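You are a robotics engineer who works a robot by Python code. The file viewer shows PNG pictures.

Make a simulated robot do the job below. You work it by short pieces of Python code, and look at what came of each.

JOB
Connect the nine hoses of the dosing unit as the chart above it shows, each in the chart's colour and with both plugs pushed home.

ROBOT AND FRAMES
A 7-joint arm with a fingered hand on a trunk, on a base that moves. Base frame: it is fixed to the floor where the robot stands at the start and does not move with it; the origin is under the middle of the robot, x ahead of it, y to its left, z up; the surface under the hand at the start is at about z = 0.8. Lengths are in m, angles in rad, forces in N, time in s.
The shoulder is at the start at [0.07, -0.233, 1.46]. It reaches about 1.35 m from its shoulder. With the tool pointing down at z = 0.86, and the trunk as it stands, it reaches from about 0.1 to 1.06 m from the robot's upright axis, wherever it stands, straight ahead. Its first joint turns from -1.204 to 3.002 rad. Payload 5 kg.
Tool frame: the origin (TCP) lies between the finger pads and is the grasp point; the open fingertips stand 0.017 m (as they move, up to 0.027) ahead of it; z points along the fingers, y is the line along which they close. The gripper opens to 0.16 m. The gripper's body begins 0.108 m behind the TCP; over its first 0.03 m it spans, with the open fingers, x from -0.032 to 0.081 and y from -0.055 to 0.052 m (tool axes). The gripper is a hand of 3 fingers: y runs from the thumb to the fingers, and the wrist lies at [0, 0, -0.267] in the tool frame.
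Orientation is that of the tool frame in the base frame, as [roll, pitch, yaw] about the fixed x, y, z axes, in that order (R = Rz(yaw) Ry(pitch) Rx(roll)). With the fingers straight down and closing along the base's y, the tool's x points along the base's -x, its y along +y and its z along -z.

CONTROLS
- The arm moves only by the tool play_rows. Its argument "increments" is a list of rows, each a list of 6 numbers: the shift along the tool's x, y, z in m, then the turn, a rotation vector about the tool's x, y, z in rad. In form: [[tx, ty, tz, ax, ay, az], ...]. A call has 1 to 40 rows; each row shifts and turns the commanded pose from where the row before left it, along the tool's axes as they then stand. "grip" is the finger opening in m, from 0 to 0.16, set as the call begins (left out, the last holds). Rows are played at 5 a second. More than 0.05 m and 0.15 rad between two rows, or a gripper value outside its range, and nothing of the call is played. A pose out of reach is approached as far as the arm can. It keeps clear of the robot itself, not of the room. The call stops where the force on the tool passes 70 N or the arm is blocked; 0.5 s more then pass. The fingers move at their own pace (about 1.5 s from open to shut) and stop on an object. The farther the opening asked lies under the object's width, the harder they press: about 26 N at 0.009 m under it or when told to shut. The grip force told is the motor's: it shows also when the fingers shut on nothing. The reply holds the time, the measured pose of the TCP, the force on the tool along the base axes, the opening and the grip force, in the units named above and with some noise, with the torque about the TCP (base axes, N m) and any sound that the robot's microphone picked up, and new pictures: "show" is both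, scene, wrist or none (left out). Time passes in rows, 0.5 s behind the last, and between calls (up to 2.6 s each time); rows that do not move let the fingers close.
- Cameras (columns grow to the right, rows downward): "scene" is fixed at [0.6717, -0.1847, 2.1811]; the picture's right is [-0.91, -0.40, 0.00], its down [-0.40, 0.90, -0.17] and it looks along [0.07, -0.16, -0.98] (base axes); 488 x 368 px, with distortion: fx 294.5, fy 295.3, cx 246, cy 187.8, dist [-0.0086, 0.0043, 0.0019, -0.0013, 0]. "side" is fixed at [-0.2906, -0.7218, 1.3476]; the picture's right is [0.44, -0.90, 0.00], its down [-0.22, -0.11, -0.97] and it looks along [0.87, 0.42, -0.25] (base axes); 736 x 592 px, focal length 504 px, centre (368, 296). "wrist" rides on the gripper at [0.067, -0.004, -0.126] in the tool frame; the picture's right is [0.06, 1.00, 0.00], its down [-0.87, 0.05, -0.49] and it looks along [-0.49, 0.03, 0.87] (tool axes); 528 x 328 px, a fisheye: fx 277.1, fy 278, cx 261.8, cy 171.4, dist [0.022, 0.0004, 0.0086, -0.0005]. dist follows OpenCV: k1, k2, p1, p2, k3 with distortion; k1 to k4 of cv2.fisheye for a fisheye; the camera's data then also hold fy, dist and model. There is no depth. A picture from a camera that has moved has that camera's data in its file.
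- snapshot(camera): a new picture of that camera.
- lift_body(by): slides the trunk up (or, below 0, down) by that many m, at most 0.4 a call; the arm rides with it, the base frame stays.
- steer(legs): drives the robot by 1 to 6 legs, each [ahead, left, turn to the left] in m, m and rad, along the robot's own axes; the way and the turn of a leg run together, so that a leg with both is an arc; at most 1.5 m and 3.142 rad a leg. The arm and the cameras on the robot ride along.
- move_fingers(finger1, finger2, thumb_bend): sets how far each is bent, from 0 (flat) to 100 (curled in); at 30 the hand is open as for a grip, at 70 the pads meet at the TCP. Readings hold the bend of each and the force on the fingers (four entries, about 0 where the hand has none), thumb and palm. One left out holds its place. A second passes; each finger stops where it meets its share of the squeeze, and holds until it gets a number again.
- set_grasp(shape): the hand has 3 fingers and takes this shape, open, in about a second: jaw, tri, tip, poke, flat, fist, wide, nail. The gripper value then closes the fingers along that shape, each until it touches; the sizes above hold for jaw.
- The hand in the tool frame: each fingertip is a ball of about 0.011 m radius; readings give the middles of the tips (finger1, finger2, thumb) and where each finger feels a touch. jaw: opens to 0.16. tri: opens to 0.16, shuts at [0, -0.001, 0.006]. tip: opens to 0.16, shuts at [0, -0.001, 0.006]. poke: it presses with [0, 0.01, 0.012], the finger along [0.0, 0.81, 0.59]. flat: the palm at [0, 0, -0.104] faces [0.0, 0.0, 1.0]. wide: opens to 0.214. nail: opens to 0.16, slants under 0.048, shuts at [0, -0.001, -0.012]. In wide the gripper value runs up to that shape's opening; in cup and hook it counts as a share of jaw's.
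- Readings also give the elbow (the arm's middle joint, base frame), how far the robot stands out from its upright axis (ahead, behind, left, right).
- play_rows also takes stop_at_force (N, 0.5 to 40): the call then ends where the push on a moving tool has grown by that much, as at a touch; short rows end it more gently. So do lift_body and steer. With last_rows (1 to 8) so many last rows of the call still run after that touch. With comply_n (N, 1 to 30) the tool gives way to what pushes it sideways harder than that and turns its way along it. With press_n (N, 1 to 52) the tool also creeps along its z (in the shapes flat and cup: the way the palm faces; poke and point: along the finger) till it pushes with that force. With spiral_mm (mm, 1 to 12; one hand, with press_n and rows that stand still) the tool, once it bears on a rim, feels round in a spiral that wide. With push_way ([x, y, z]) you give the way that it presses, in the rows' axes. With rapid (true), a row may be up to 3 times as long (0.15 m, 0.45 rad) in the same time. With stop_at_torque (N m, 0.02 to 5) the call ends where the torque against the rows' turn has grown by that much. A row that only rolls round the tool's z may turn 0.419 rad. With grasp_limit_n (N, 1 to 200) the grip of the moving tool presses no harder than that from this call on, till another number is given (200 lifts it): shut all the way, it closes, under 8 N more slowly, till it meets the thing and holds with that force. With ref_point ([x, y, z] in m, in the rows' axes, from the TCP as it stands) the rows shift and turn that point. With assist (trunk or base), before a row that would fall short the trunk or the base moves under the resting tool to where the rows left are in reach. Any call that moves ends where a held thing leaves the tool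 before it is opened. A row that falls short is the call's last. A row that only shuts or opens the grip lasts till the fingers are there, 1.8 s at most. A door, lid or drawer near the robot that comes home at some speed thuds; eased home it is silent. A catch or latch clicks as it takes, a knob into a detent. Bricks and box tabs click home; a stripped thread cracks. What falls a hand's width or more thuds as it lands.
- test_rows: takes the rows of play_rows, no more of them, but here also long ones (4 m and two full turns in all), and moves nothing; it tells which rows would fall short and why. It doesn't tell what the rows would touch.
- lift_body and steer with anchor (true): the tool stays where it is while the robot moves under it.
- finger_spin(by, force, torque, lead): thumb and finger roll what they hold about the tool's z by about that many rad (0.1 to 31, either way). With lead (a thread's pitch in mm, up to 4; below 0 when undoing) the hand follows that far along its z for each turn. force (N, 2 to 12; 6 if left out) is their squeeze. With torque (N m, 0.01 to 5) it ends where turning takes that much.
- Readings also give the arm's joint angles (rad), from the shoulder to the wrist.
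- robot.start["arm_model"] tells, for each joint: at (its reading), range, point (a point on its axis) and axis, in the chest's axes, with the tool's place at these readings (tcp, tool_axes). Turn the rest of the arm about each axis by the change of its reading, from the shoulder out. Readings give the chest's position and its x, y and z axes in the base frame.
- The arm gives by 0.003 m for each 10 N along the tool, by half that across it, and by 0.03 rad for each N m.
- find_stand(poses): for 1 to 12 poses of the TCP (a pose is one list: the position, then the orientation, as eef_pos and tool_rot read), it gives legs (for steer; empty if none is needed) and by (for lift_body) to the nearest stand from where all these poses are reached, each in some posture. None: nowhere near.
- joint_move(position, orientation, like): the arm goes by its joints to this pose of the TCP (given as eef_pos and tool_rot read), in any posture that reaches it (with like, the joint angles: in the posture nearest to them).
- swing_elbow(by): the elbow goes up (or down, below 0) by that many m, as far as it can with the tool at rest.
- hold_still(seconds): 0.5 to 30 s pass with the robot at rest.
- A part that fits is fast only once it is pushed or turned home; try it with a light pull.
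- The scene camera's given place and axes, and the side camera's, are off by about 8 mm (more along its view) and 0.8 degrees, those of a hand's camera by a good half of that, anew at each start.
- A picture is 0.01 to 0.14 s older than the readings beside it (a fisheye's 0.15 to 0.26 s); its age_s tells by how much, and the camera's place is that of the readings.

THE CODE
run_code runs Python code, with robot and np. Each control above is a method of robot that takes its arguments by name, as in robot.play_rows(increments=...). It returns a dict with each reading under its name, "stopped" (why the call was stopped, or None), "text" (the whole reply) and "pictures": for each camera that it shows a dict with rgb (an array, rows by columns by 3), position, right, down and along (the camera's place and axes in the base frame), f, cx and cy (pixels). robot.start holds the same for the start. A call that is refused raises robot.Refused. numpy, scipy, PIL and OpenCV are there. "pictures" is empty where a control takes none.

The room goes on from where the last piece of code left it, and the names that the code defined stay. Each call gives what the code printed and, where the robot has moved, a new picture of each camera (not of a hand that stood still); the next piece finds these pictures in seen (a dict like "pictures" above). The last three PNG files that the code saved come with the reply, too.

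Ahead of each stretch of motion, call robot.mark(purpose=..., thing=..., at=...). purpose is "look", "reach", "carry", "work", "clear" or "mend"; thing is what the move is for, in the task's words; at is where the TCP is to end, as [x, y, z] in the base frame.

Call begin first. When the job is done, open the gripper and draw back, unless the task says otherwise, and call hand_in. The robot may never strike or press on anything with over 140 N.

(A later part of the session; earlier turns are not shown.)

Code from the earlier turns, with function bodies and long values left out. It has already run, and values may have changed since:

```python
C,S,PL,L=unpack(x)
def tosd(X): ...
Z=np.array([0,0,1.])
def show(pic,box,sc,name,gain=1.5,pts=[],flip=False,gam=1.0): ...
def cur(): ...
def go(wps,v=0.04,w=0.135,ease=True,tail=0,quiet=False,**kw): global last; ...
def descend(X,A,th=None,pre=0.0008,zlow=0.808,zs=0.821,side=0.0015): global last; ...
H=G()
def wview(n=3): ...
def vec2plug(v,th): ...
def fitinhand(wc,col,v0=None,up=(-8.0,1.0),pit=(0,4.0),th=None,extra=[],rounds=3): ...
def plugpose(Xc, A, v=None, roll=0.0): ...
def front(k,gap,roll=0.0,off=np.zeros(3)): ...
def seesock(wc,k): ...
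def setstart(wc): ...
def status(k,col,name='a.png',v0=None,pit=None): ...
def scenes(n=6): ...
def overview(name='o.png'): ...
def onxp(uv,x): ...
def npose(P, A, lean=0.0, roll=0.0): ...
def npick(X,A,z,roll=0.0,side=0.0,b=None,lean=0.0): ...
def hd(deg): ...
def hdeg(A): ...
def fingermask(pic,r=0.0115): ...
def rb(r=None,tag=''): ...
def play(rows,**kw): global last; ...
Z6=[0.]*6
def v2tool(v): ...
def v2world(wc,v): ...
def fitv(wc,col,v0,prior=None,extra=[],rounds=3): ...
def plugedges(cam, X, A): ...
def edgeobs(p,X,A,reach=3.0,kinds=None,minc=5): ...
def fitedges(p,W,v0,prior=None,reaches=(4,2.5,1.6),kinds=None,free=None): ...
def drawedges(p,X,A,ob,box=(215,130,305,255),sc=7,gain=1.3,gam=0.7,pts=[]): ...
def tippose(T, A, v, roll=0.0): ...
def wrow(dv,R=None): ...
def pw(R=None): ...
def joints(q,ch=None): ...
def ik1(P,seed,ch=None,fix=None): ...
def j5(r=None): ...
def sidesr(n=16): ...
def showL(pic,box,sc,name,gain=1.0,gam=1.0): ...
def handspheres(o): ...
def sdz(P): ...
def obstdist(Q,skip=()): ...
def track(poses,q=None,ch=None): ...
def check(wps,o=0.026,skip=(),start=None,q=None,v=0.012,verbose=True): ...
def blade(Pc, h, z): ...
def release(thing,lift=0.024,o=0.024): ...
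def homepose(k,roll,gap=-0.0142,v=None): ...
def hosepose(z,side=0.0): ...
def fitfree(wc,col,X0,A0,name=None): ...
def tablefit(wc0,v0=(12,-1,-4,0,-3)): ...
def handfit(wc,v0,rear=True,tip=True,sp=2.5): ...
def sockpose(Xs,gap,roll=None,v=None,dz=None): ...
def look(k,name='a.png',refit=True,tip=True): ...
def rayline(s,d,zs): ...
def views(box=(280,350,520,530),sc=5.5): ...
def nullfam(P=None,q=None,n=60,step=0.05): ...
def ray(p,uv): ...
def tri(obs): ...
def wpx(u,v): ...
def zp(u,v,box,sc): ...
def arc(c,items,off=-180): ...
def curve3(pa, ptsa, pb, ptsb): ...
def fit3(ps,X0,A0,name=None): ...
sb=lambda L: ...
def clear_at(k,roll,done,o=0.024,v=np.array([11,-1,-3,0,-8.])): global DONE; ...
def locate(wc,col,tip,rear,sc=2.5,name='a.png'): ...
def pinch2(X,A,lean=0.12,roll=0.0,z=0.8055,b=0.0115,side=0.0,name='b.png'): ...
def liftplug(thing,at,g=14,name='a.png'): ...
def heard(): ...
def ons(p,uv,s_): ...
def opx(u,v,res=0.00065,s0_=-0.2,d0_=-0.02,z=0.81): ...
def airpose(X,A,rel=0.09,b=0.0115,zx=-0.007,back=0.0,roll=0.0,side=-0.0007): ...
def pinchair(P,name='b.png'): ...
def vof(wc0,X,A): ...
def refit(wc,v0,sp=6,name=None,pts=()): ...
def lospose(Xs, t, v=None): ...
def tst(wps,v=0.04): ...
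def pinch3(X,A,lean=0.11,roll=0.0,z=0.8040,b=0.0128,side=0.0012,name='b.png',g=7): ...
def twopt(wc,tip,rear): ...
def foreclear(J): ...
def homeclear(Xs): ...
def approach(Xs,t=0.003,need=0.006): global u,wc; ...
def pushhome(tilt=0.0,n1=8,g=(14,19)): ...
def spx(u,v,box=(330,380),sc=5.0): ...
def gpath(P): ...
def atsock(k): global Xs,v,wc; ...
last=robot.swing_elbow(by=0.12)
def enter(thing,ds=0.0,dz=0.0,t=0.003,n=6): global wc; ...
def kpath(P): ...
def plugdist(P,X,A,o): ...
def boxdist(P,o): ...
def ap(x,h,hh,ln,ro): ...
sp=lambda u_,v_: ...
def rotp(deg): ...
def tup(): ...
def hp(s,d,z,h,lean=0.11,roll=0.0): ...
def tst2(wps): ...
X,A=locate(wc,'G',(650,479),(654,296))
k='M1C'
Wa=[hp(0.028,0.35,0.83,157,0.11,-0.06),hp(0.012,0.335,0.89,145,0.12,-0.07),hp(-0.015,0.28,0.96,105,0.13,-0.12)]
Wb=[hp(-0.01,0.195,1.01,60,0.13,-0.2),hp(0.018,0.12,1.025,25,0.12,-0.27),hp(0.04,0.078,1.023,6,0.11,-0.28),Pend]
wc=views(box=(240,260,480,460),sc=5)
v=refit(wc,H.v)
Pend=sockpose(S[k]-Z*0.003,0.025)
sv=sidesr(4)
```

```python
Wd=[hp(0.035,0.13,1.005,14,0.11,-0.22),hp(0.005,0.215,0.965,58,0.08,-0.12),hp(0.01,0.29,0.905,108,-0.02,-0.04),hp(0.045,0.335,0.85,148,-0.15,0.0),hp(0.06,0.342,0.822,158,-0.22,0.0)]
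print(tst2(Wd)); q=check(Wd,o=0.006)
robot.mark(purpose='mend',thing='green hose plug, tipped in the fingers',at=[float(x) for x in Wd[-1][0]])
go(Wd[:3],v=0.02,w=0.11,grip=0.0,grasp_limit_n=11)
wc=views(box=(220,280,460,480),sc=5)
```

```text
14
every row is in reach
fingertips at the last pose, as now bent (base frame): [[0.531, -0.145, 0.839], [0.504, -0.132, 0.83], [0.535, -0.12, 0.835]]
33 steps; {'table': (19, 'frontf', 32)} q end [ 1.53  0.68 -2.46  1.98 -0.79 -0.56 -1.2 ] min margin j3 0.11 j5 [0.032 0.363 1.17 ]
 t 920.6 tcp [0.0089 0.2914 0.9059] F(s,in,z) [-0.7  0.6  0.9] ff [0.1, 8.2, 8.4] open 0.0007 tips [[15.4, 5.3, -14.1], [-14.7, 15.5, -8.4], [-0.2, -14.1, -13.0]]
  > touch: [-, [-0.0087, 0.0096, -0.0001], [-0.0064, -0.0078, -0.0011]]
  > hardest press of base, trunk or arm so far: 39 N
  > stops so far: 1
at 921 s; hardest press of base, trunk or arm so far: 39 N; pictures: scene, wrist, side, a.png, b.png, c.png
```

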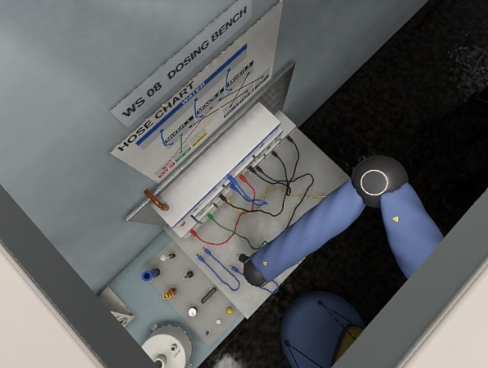

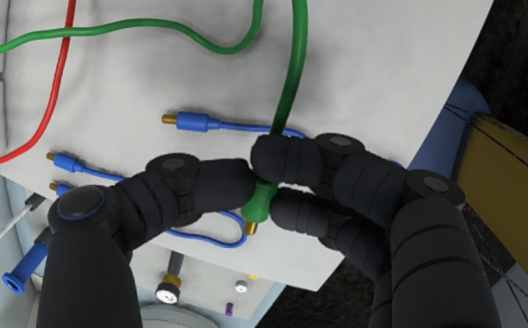

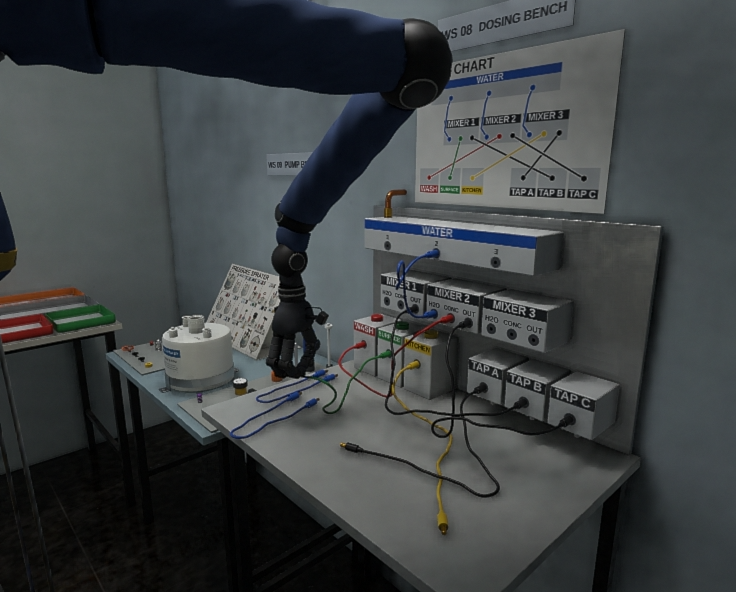

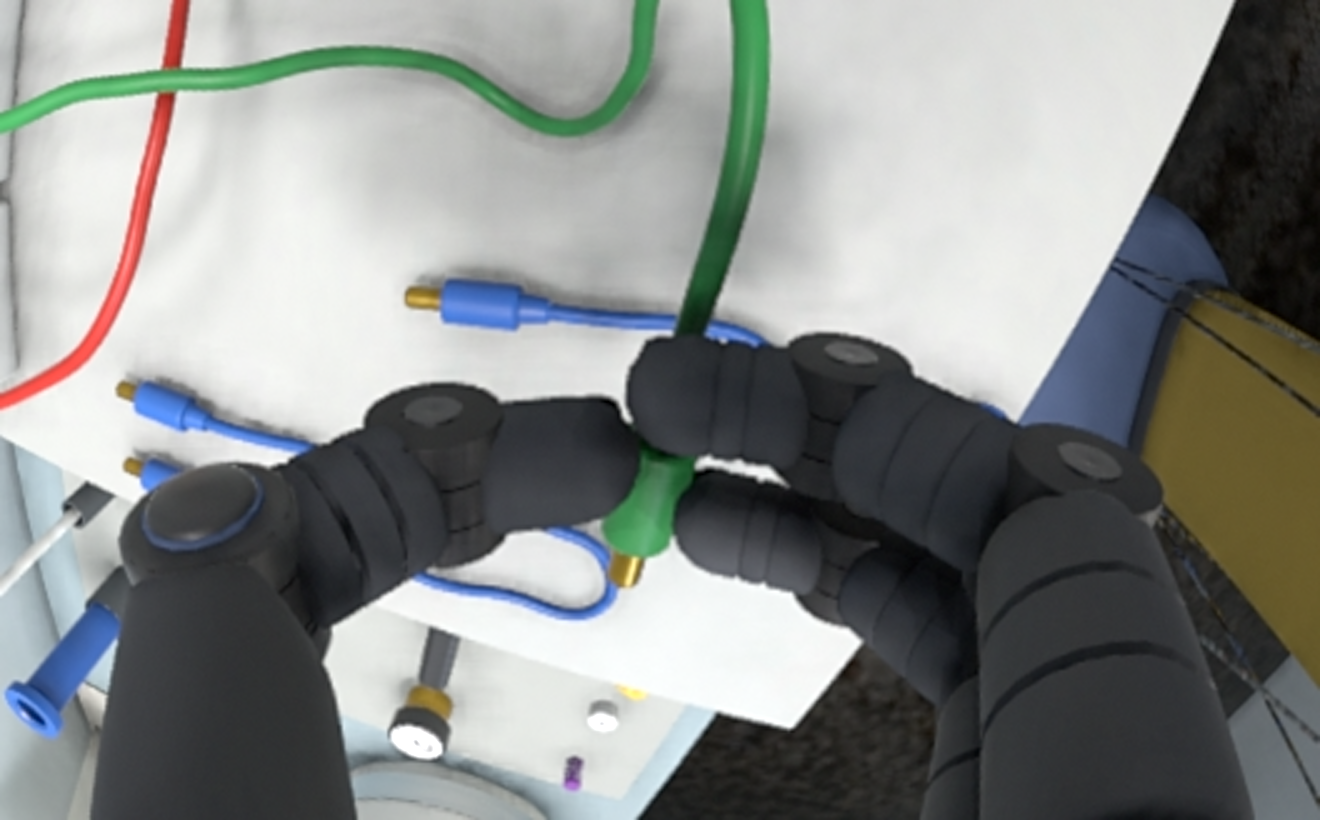

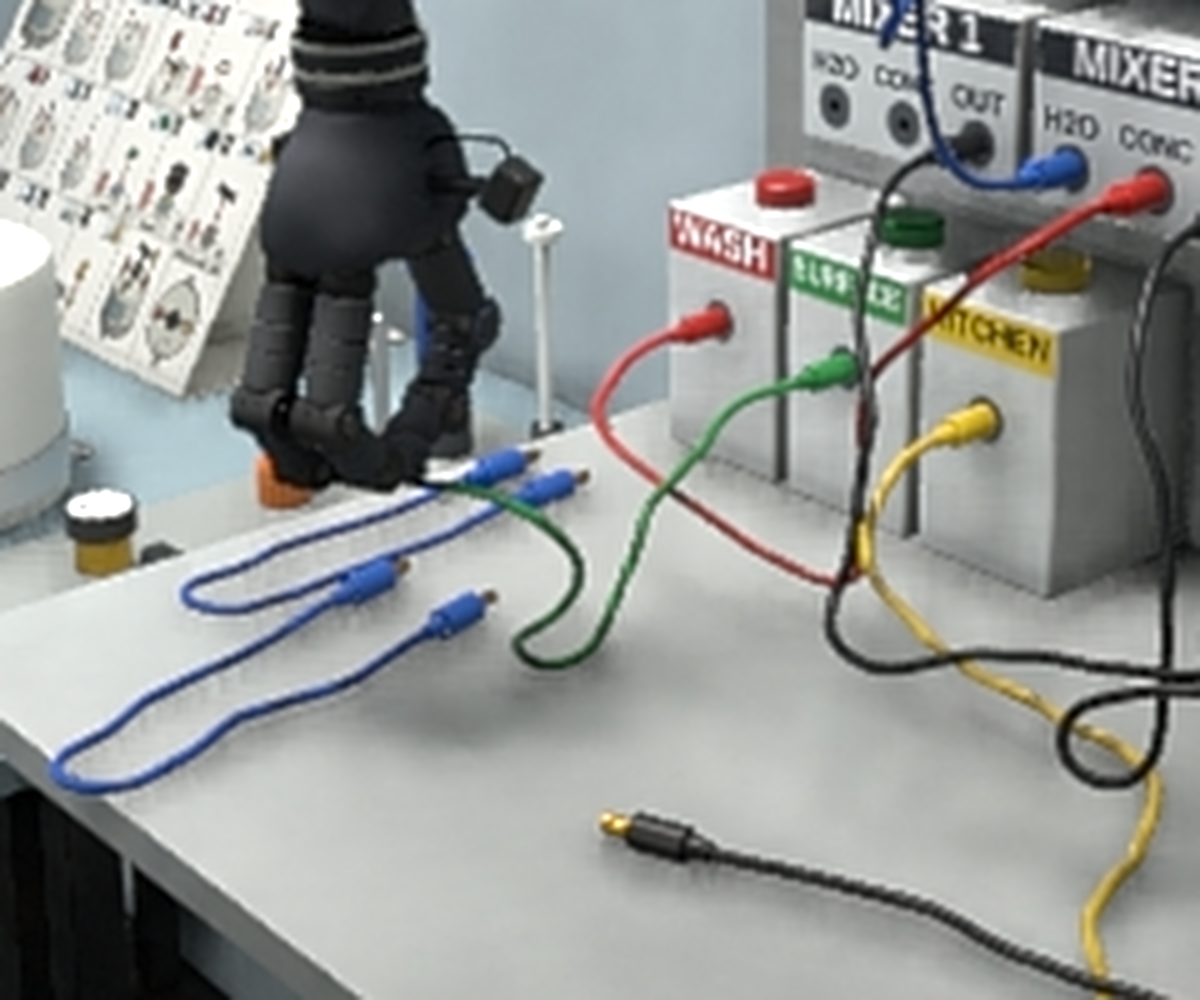

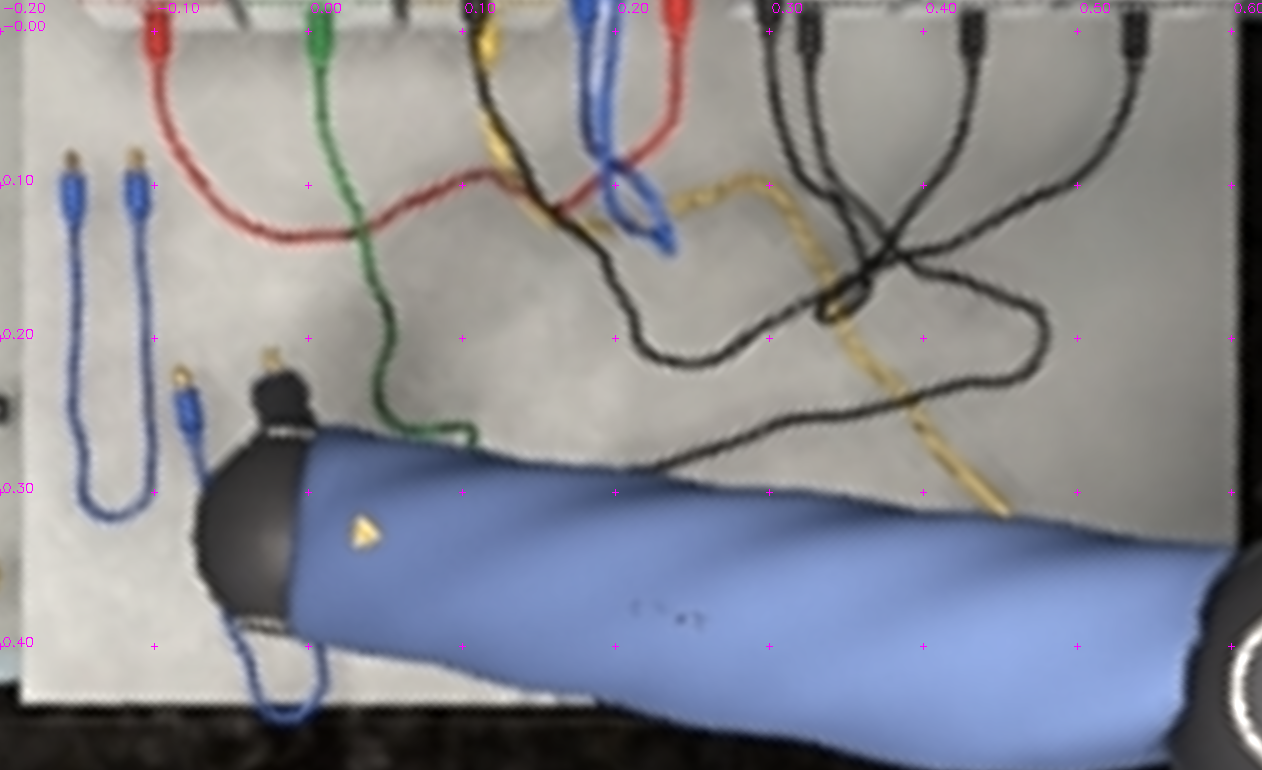

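```python
Wd=[hp(0.04,0.33,0.86,135,0.0,0.0),hp(0.062,0.35,0.828,150,0.03,0.0),hp(0.068,0.353,0.812,153,0.05,0.0)]
go(Wd,v=0.018,w=0.11,tail=2,stop_at_force=5)
wc=views(box=(220,300,460,500),sc=5)
```

```text
t 926.3 tcp [0.0661 0.3535 0.8124] F(s,in,z) [0.1 0.2 0.5] ff [0.0, 8.0, 8.5] open 0.0006 tips [[15.4, 5.3, -14.1], [-14.7, 15.5, -8.4], [-0.2, -14.1, -13.0]]
  > touch: [-, [-0.0086, 0.0095, 0.0005], [-0.0063, -0.0055, -0.0003]]
  > hardest press of base, trunk or arm so far: 39 N
  > stops so far: 1
at 926 s; hardest press of base, trunk or arm so far: 39 N; pictures: scene, wrist, side, a.png, b.png, c.png
```

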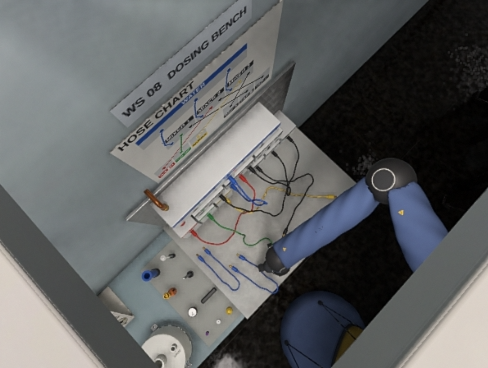

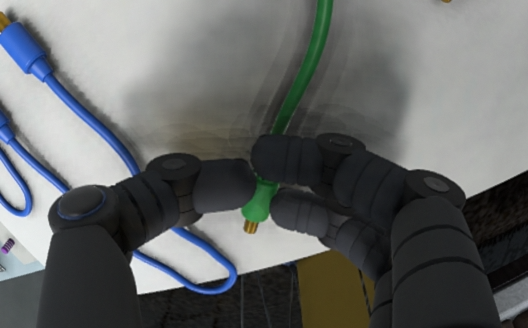

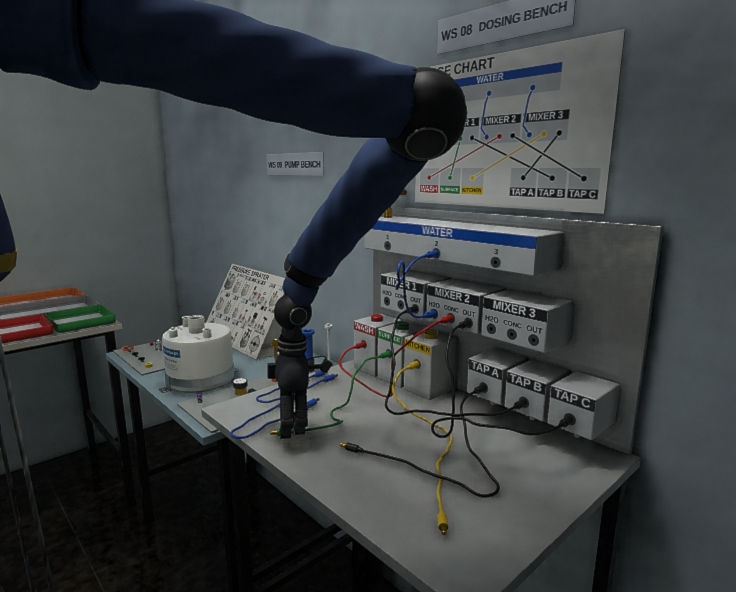

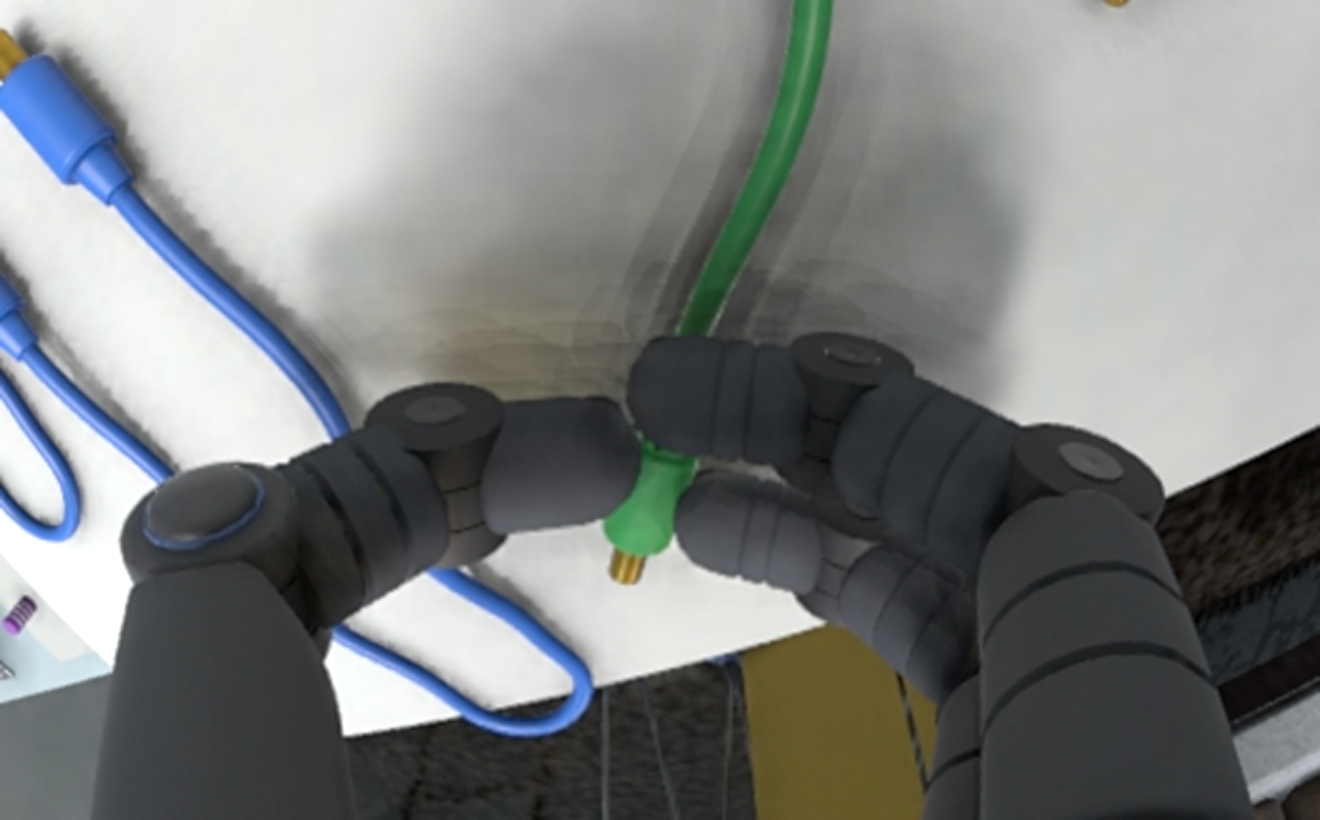

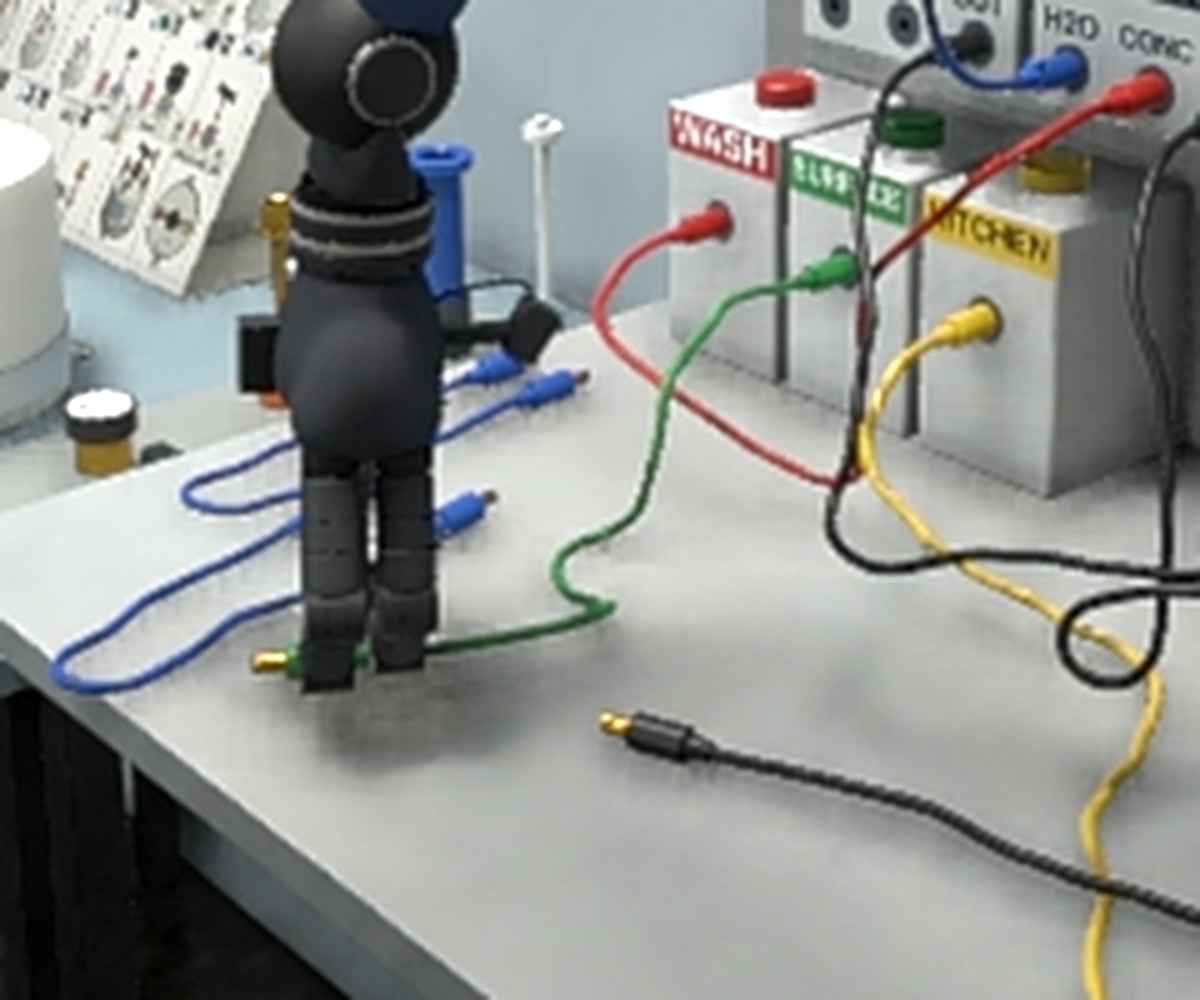

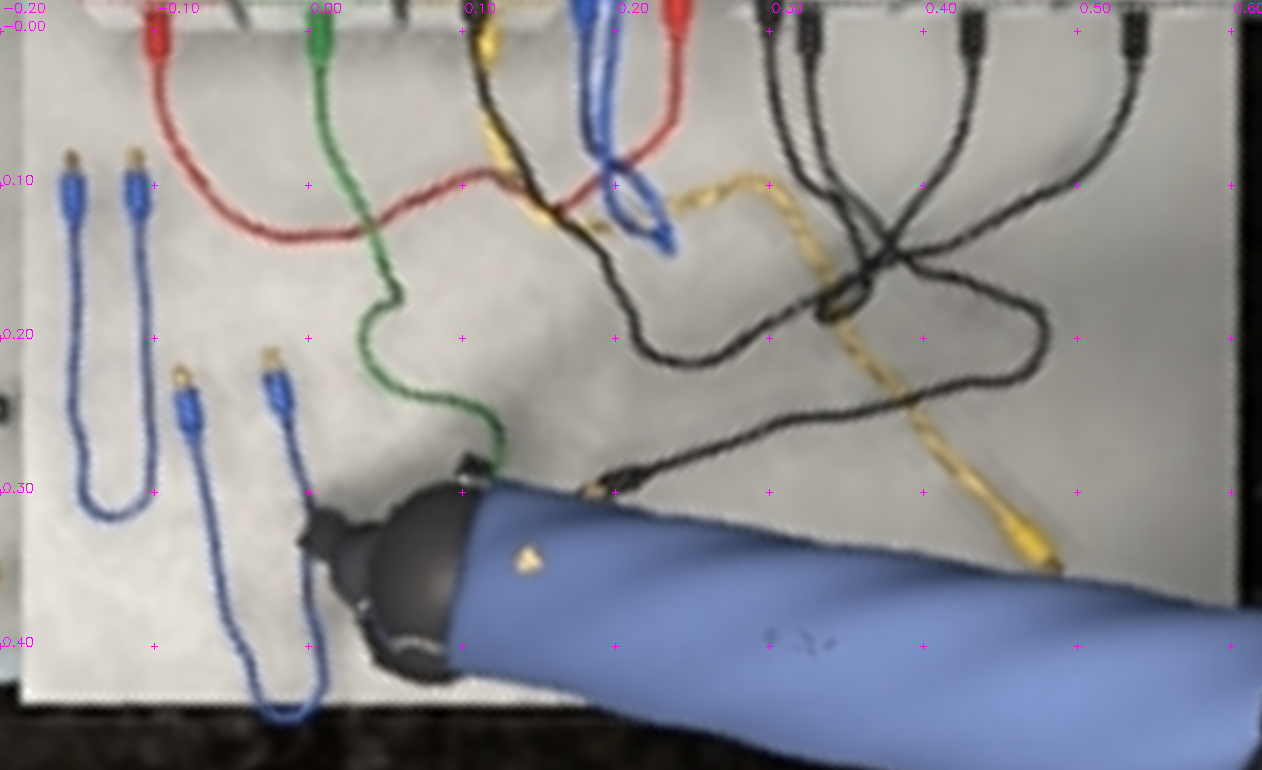

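```python
go([hp(0.067,0.353,0.8095,151,0.09,0.0)],v=0.004,quiet=True,ease=False)
play([Z6]*5,grip=0.026)
wc=views(box=(220,300,460,500),sc=5)
```

```text
t 929.2 tcp [0.0682 0.3534 0.8097] F(s,in,z) [ 0.2 -0.3  0.2] ff [0.1, 0.2, 0.0] open 0.0258 tips [[14.9, 23.4, -11.7], [-15.1, 24.1, -11.5], [0.0, -25.1, -12.4]]
  > hardest press of base, trunk or arm so far: 39 N
  > stops so far: 1
at 929 s; hardest press of base, trunk or arm so far: 39 N; pictures: scene, wrist, side, a.png, b.png, c.png
```

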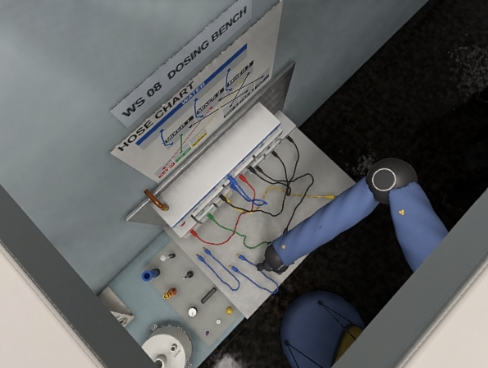

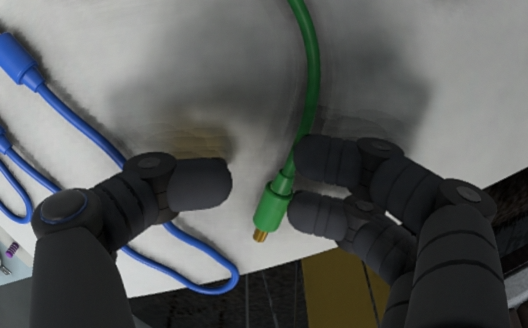

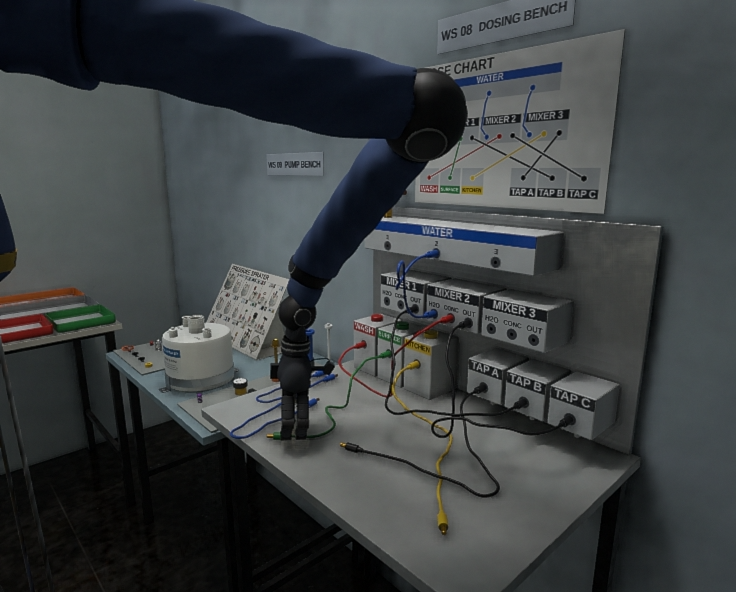

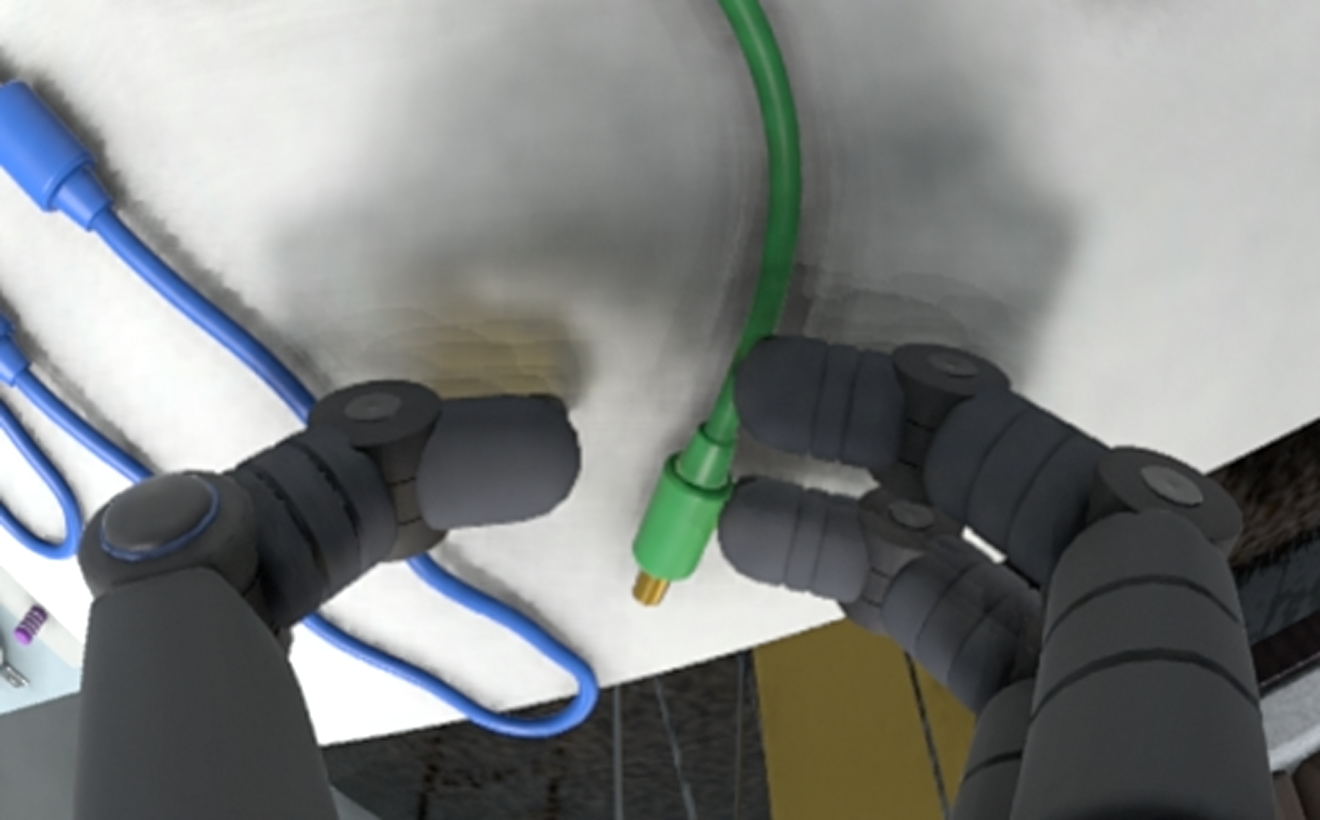

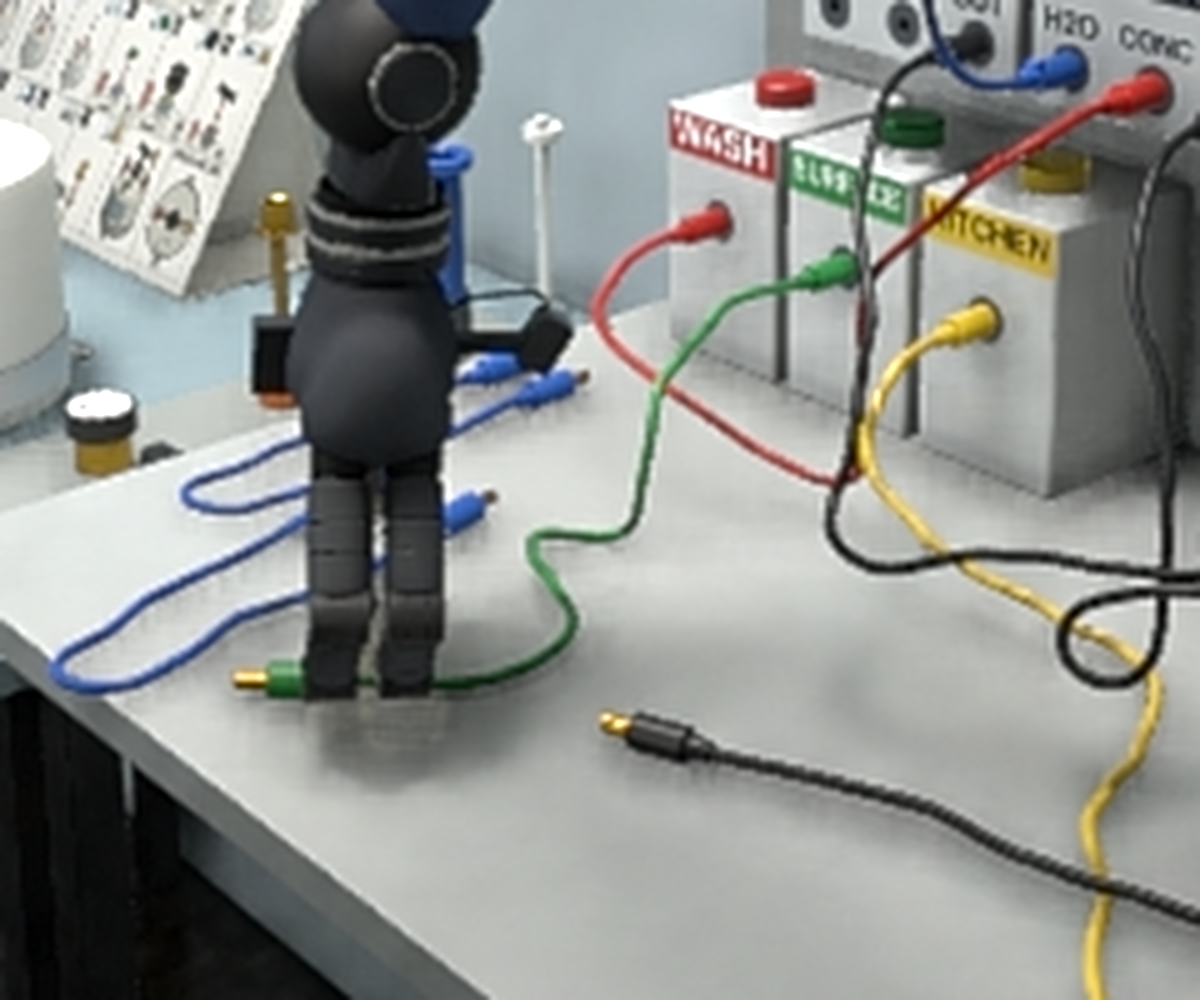

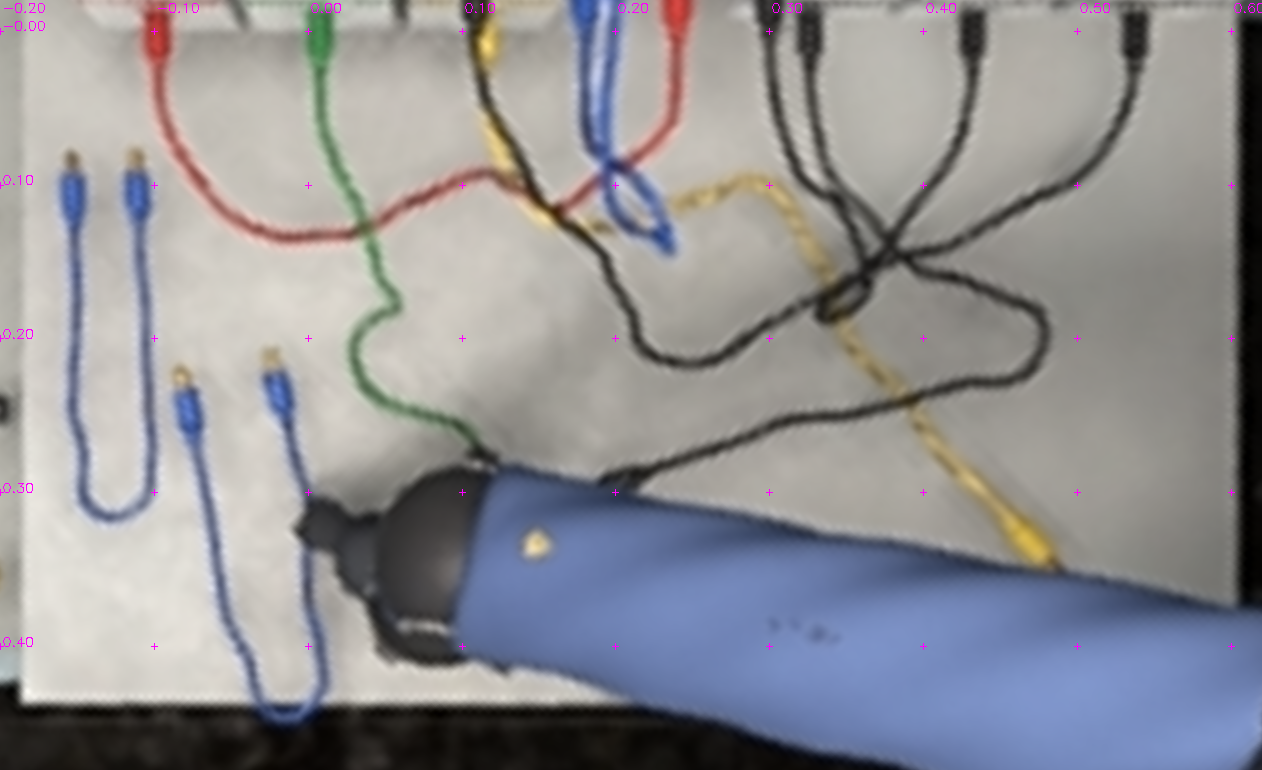

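```python
X,A=locate(wc,'G',(644,602),(719,428))
setstart(wc)
P=npick(X,A,0.8105,roll=0.0,side=0.002,b=0.0124,lean=0.12)
robot.mark(purpose='mend',thing='green hose plug, pinched afresh',at=[float(x) for x in npick(X,A,0.8035,b=0.0124,lean=0.12)[0]])
go([P],v=0.008,w=0.08,tail=3)
wc=wview(); show(wc,(0,0,528,328),2.5,'b.png',1.2,gam=0.8)
X,A=fitfree(wc,'G',X,A,'a.png')
```

```text
fit [0.0636 0.3774 0.8085] 138.3 pitch 0.4 vs area fit [ 0.5 -0.4  0. ] 0.5 res 0.29 58 in tool [-22.9   8.4   2.9]
 t 931.1 tcp [0.0751 0.3692 0.8111] F(s,in,z) [ 0.1 -0.   0.2] ff [0.0, 0.0, 0.0] open 0.0259 tips [[14.2, 23.9, -12.9], [-15.1, 24.1, -11.5], [0.0, -25.1, -12.4]]
  > hardest press of base, trunk or arm so far: 39 N
  > stops so far: 1
fit [0.0616 0.3733 0.8085] 172.9 pitch 0.0 vs area fit [-0.4  1.   0. ] -0.1 res 0.39 20 in tool [-9.4 -7.4  4. ]
at 931 s; hardest press of base, trunk or arm so far: 39 N; pictures: scene, wrist, side, b.png, a.png
```

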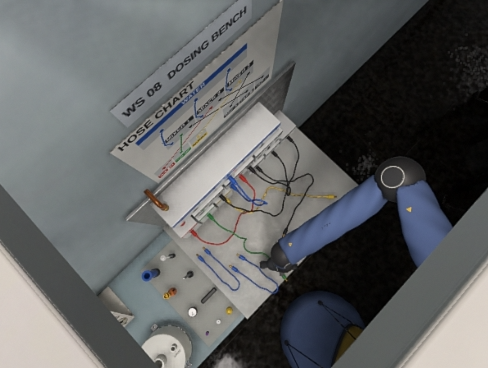

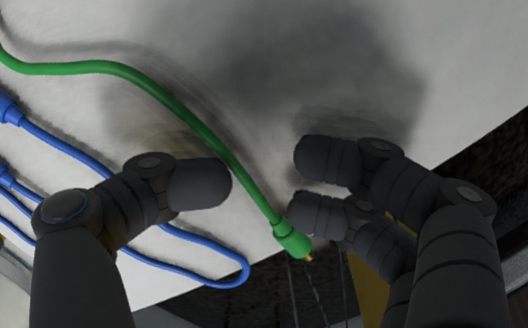

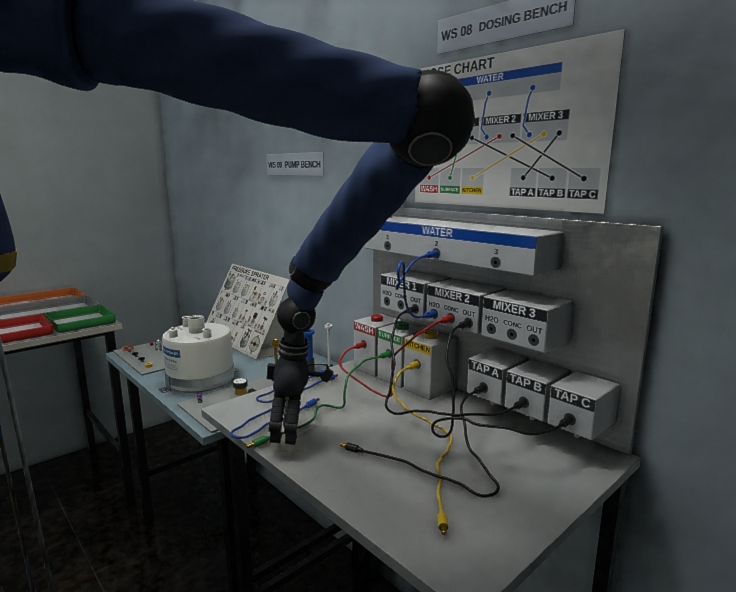

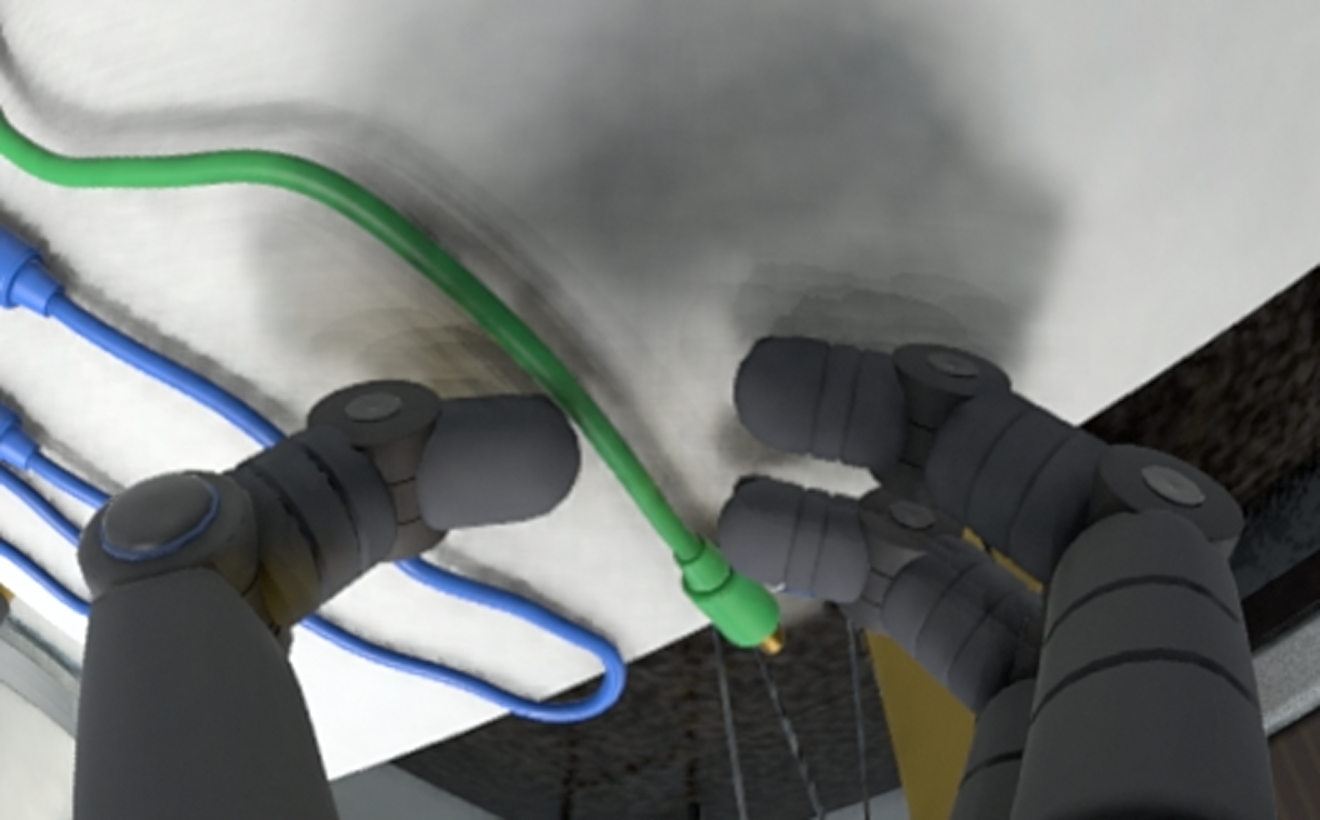

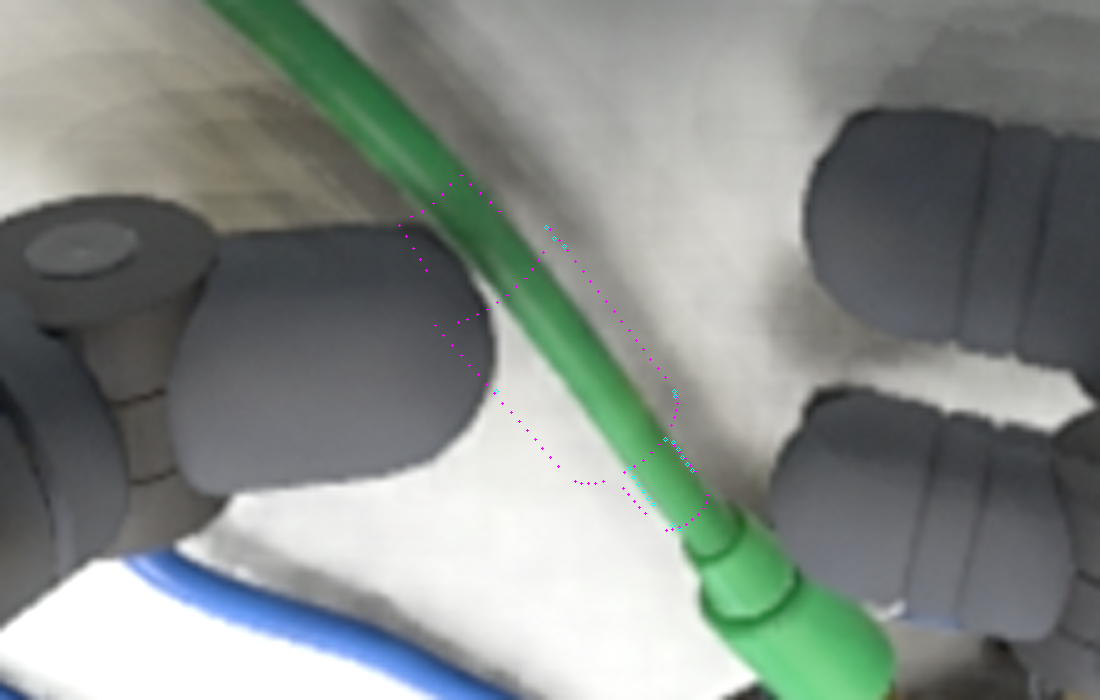

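```python
wc=views(box=(220,330,420,480),sc=6.5)
X,A=twopt(wc,(775,650),(692,548))
print(last['finger forces'])
```

```text
len 48.1 [0.0563 0.4274 0.8085] 172.4
[0.0, 0.0, 0.0, 0.0, 0.0, 0.1]
at 931 s; hardest press of base, trunk or arm so far: 39 N; pictures: a.png, b.png, c.png
```

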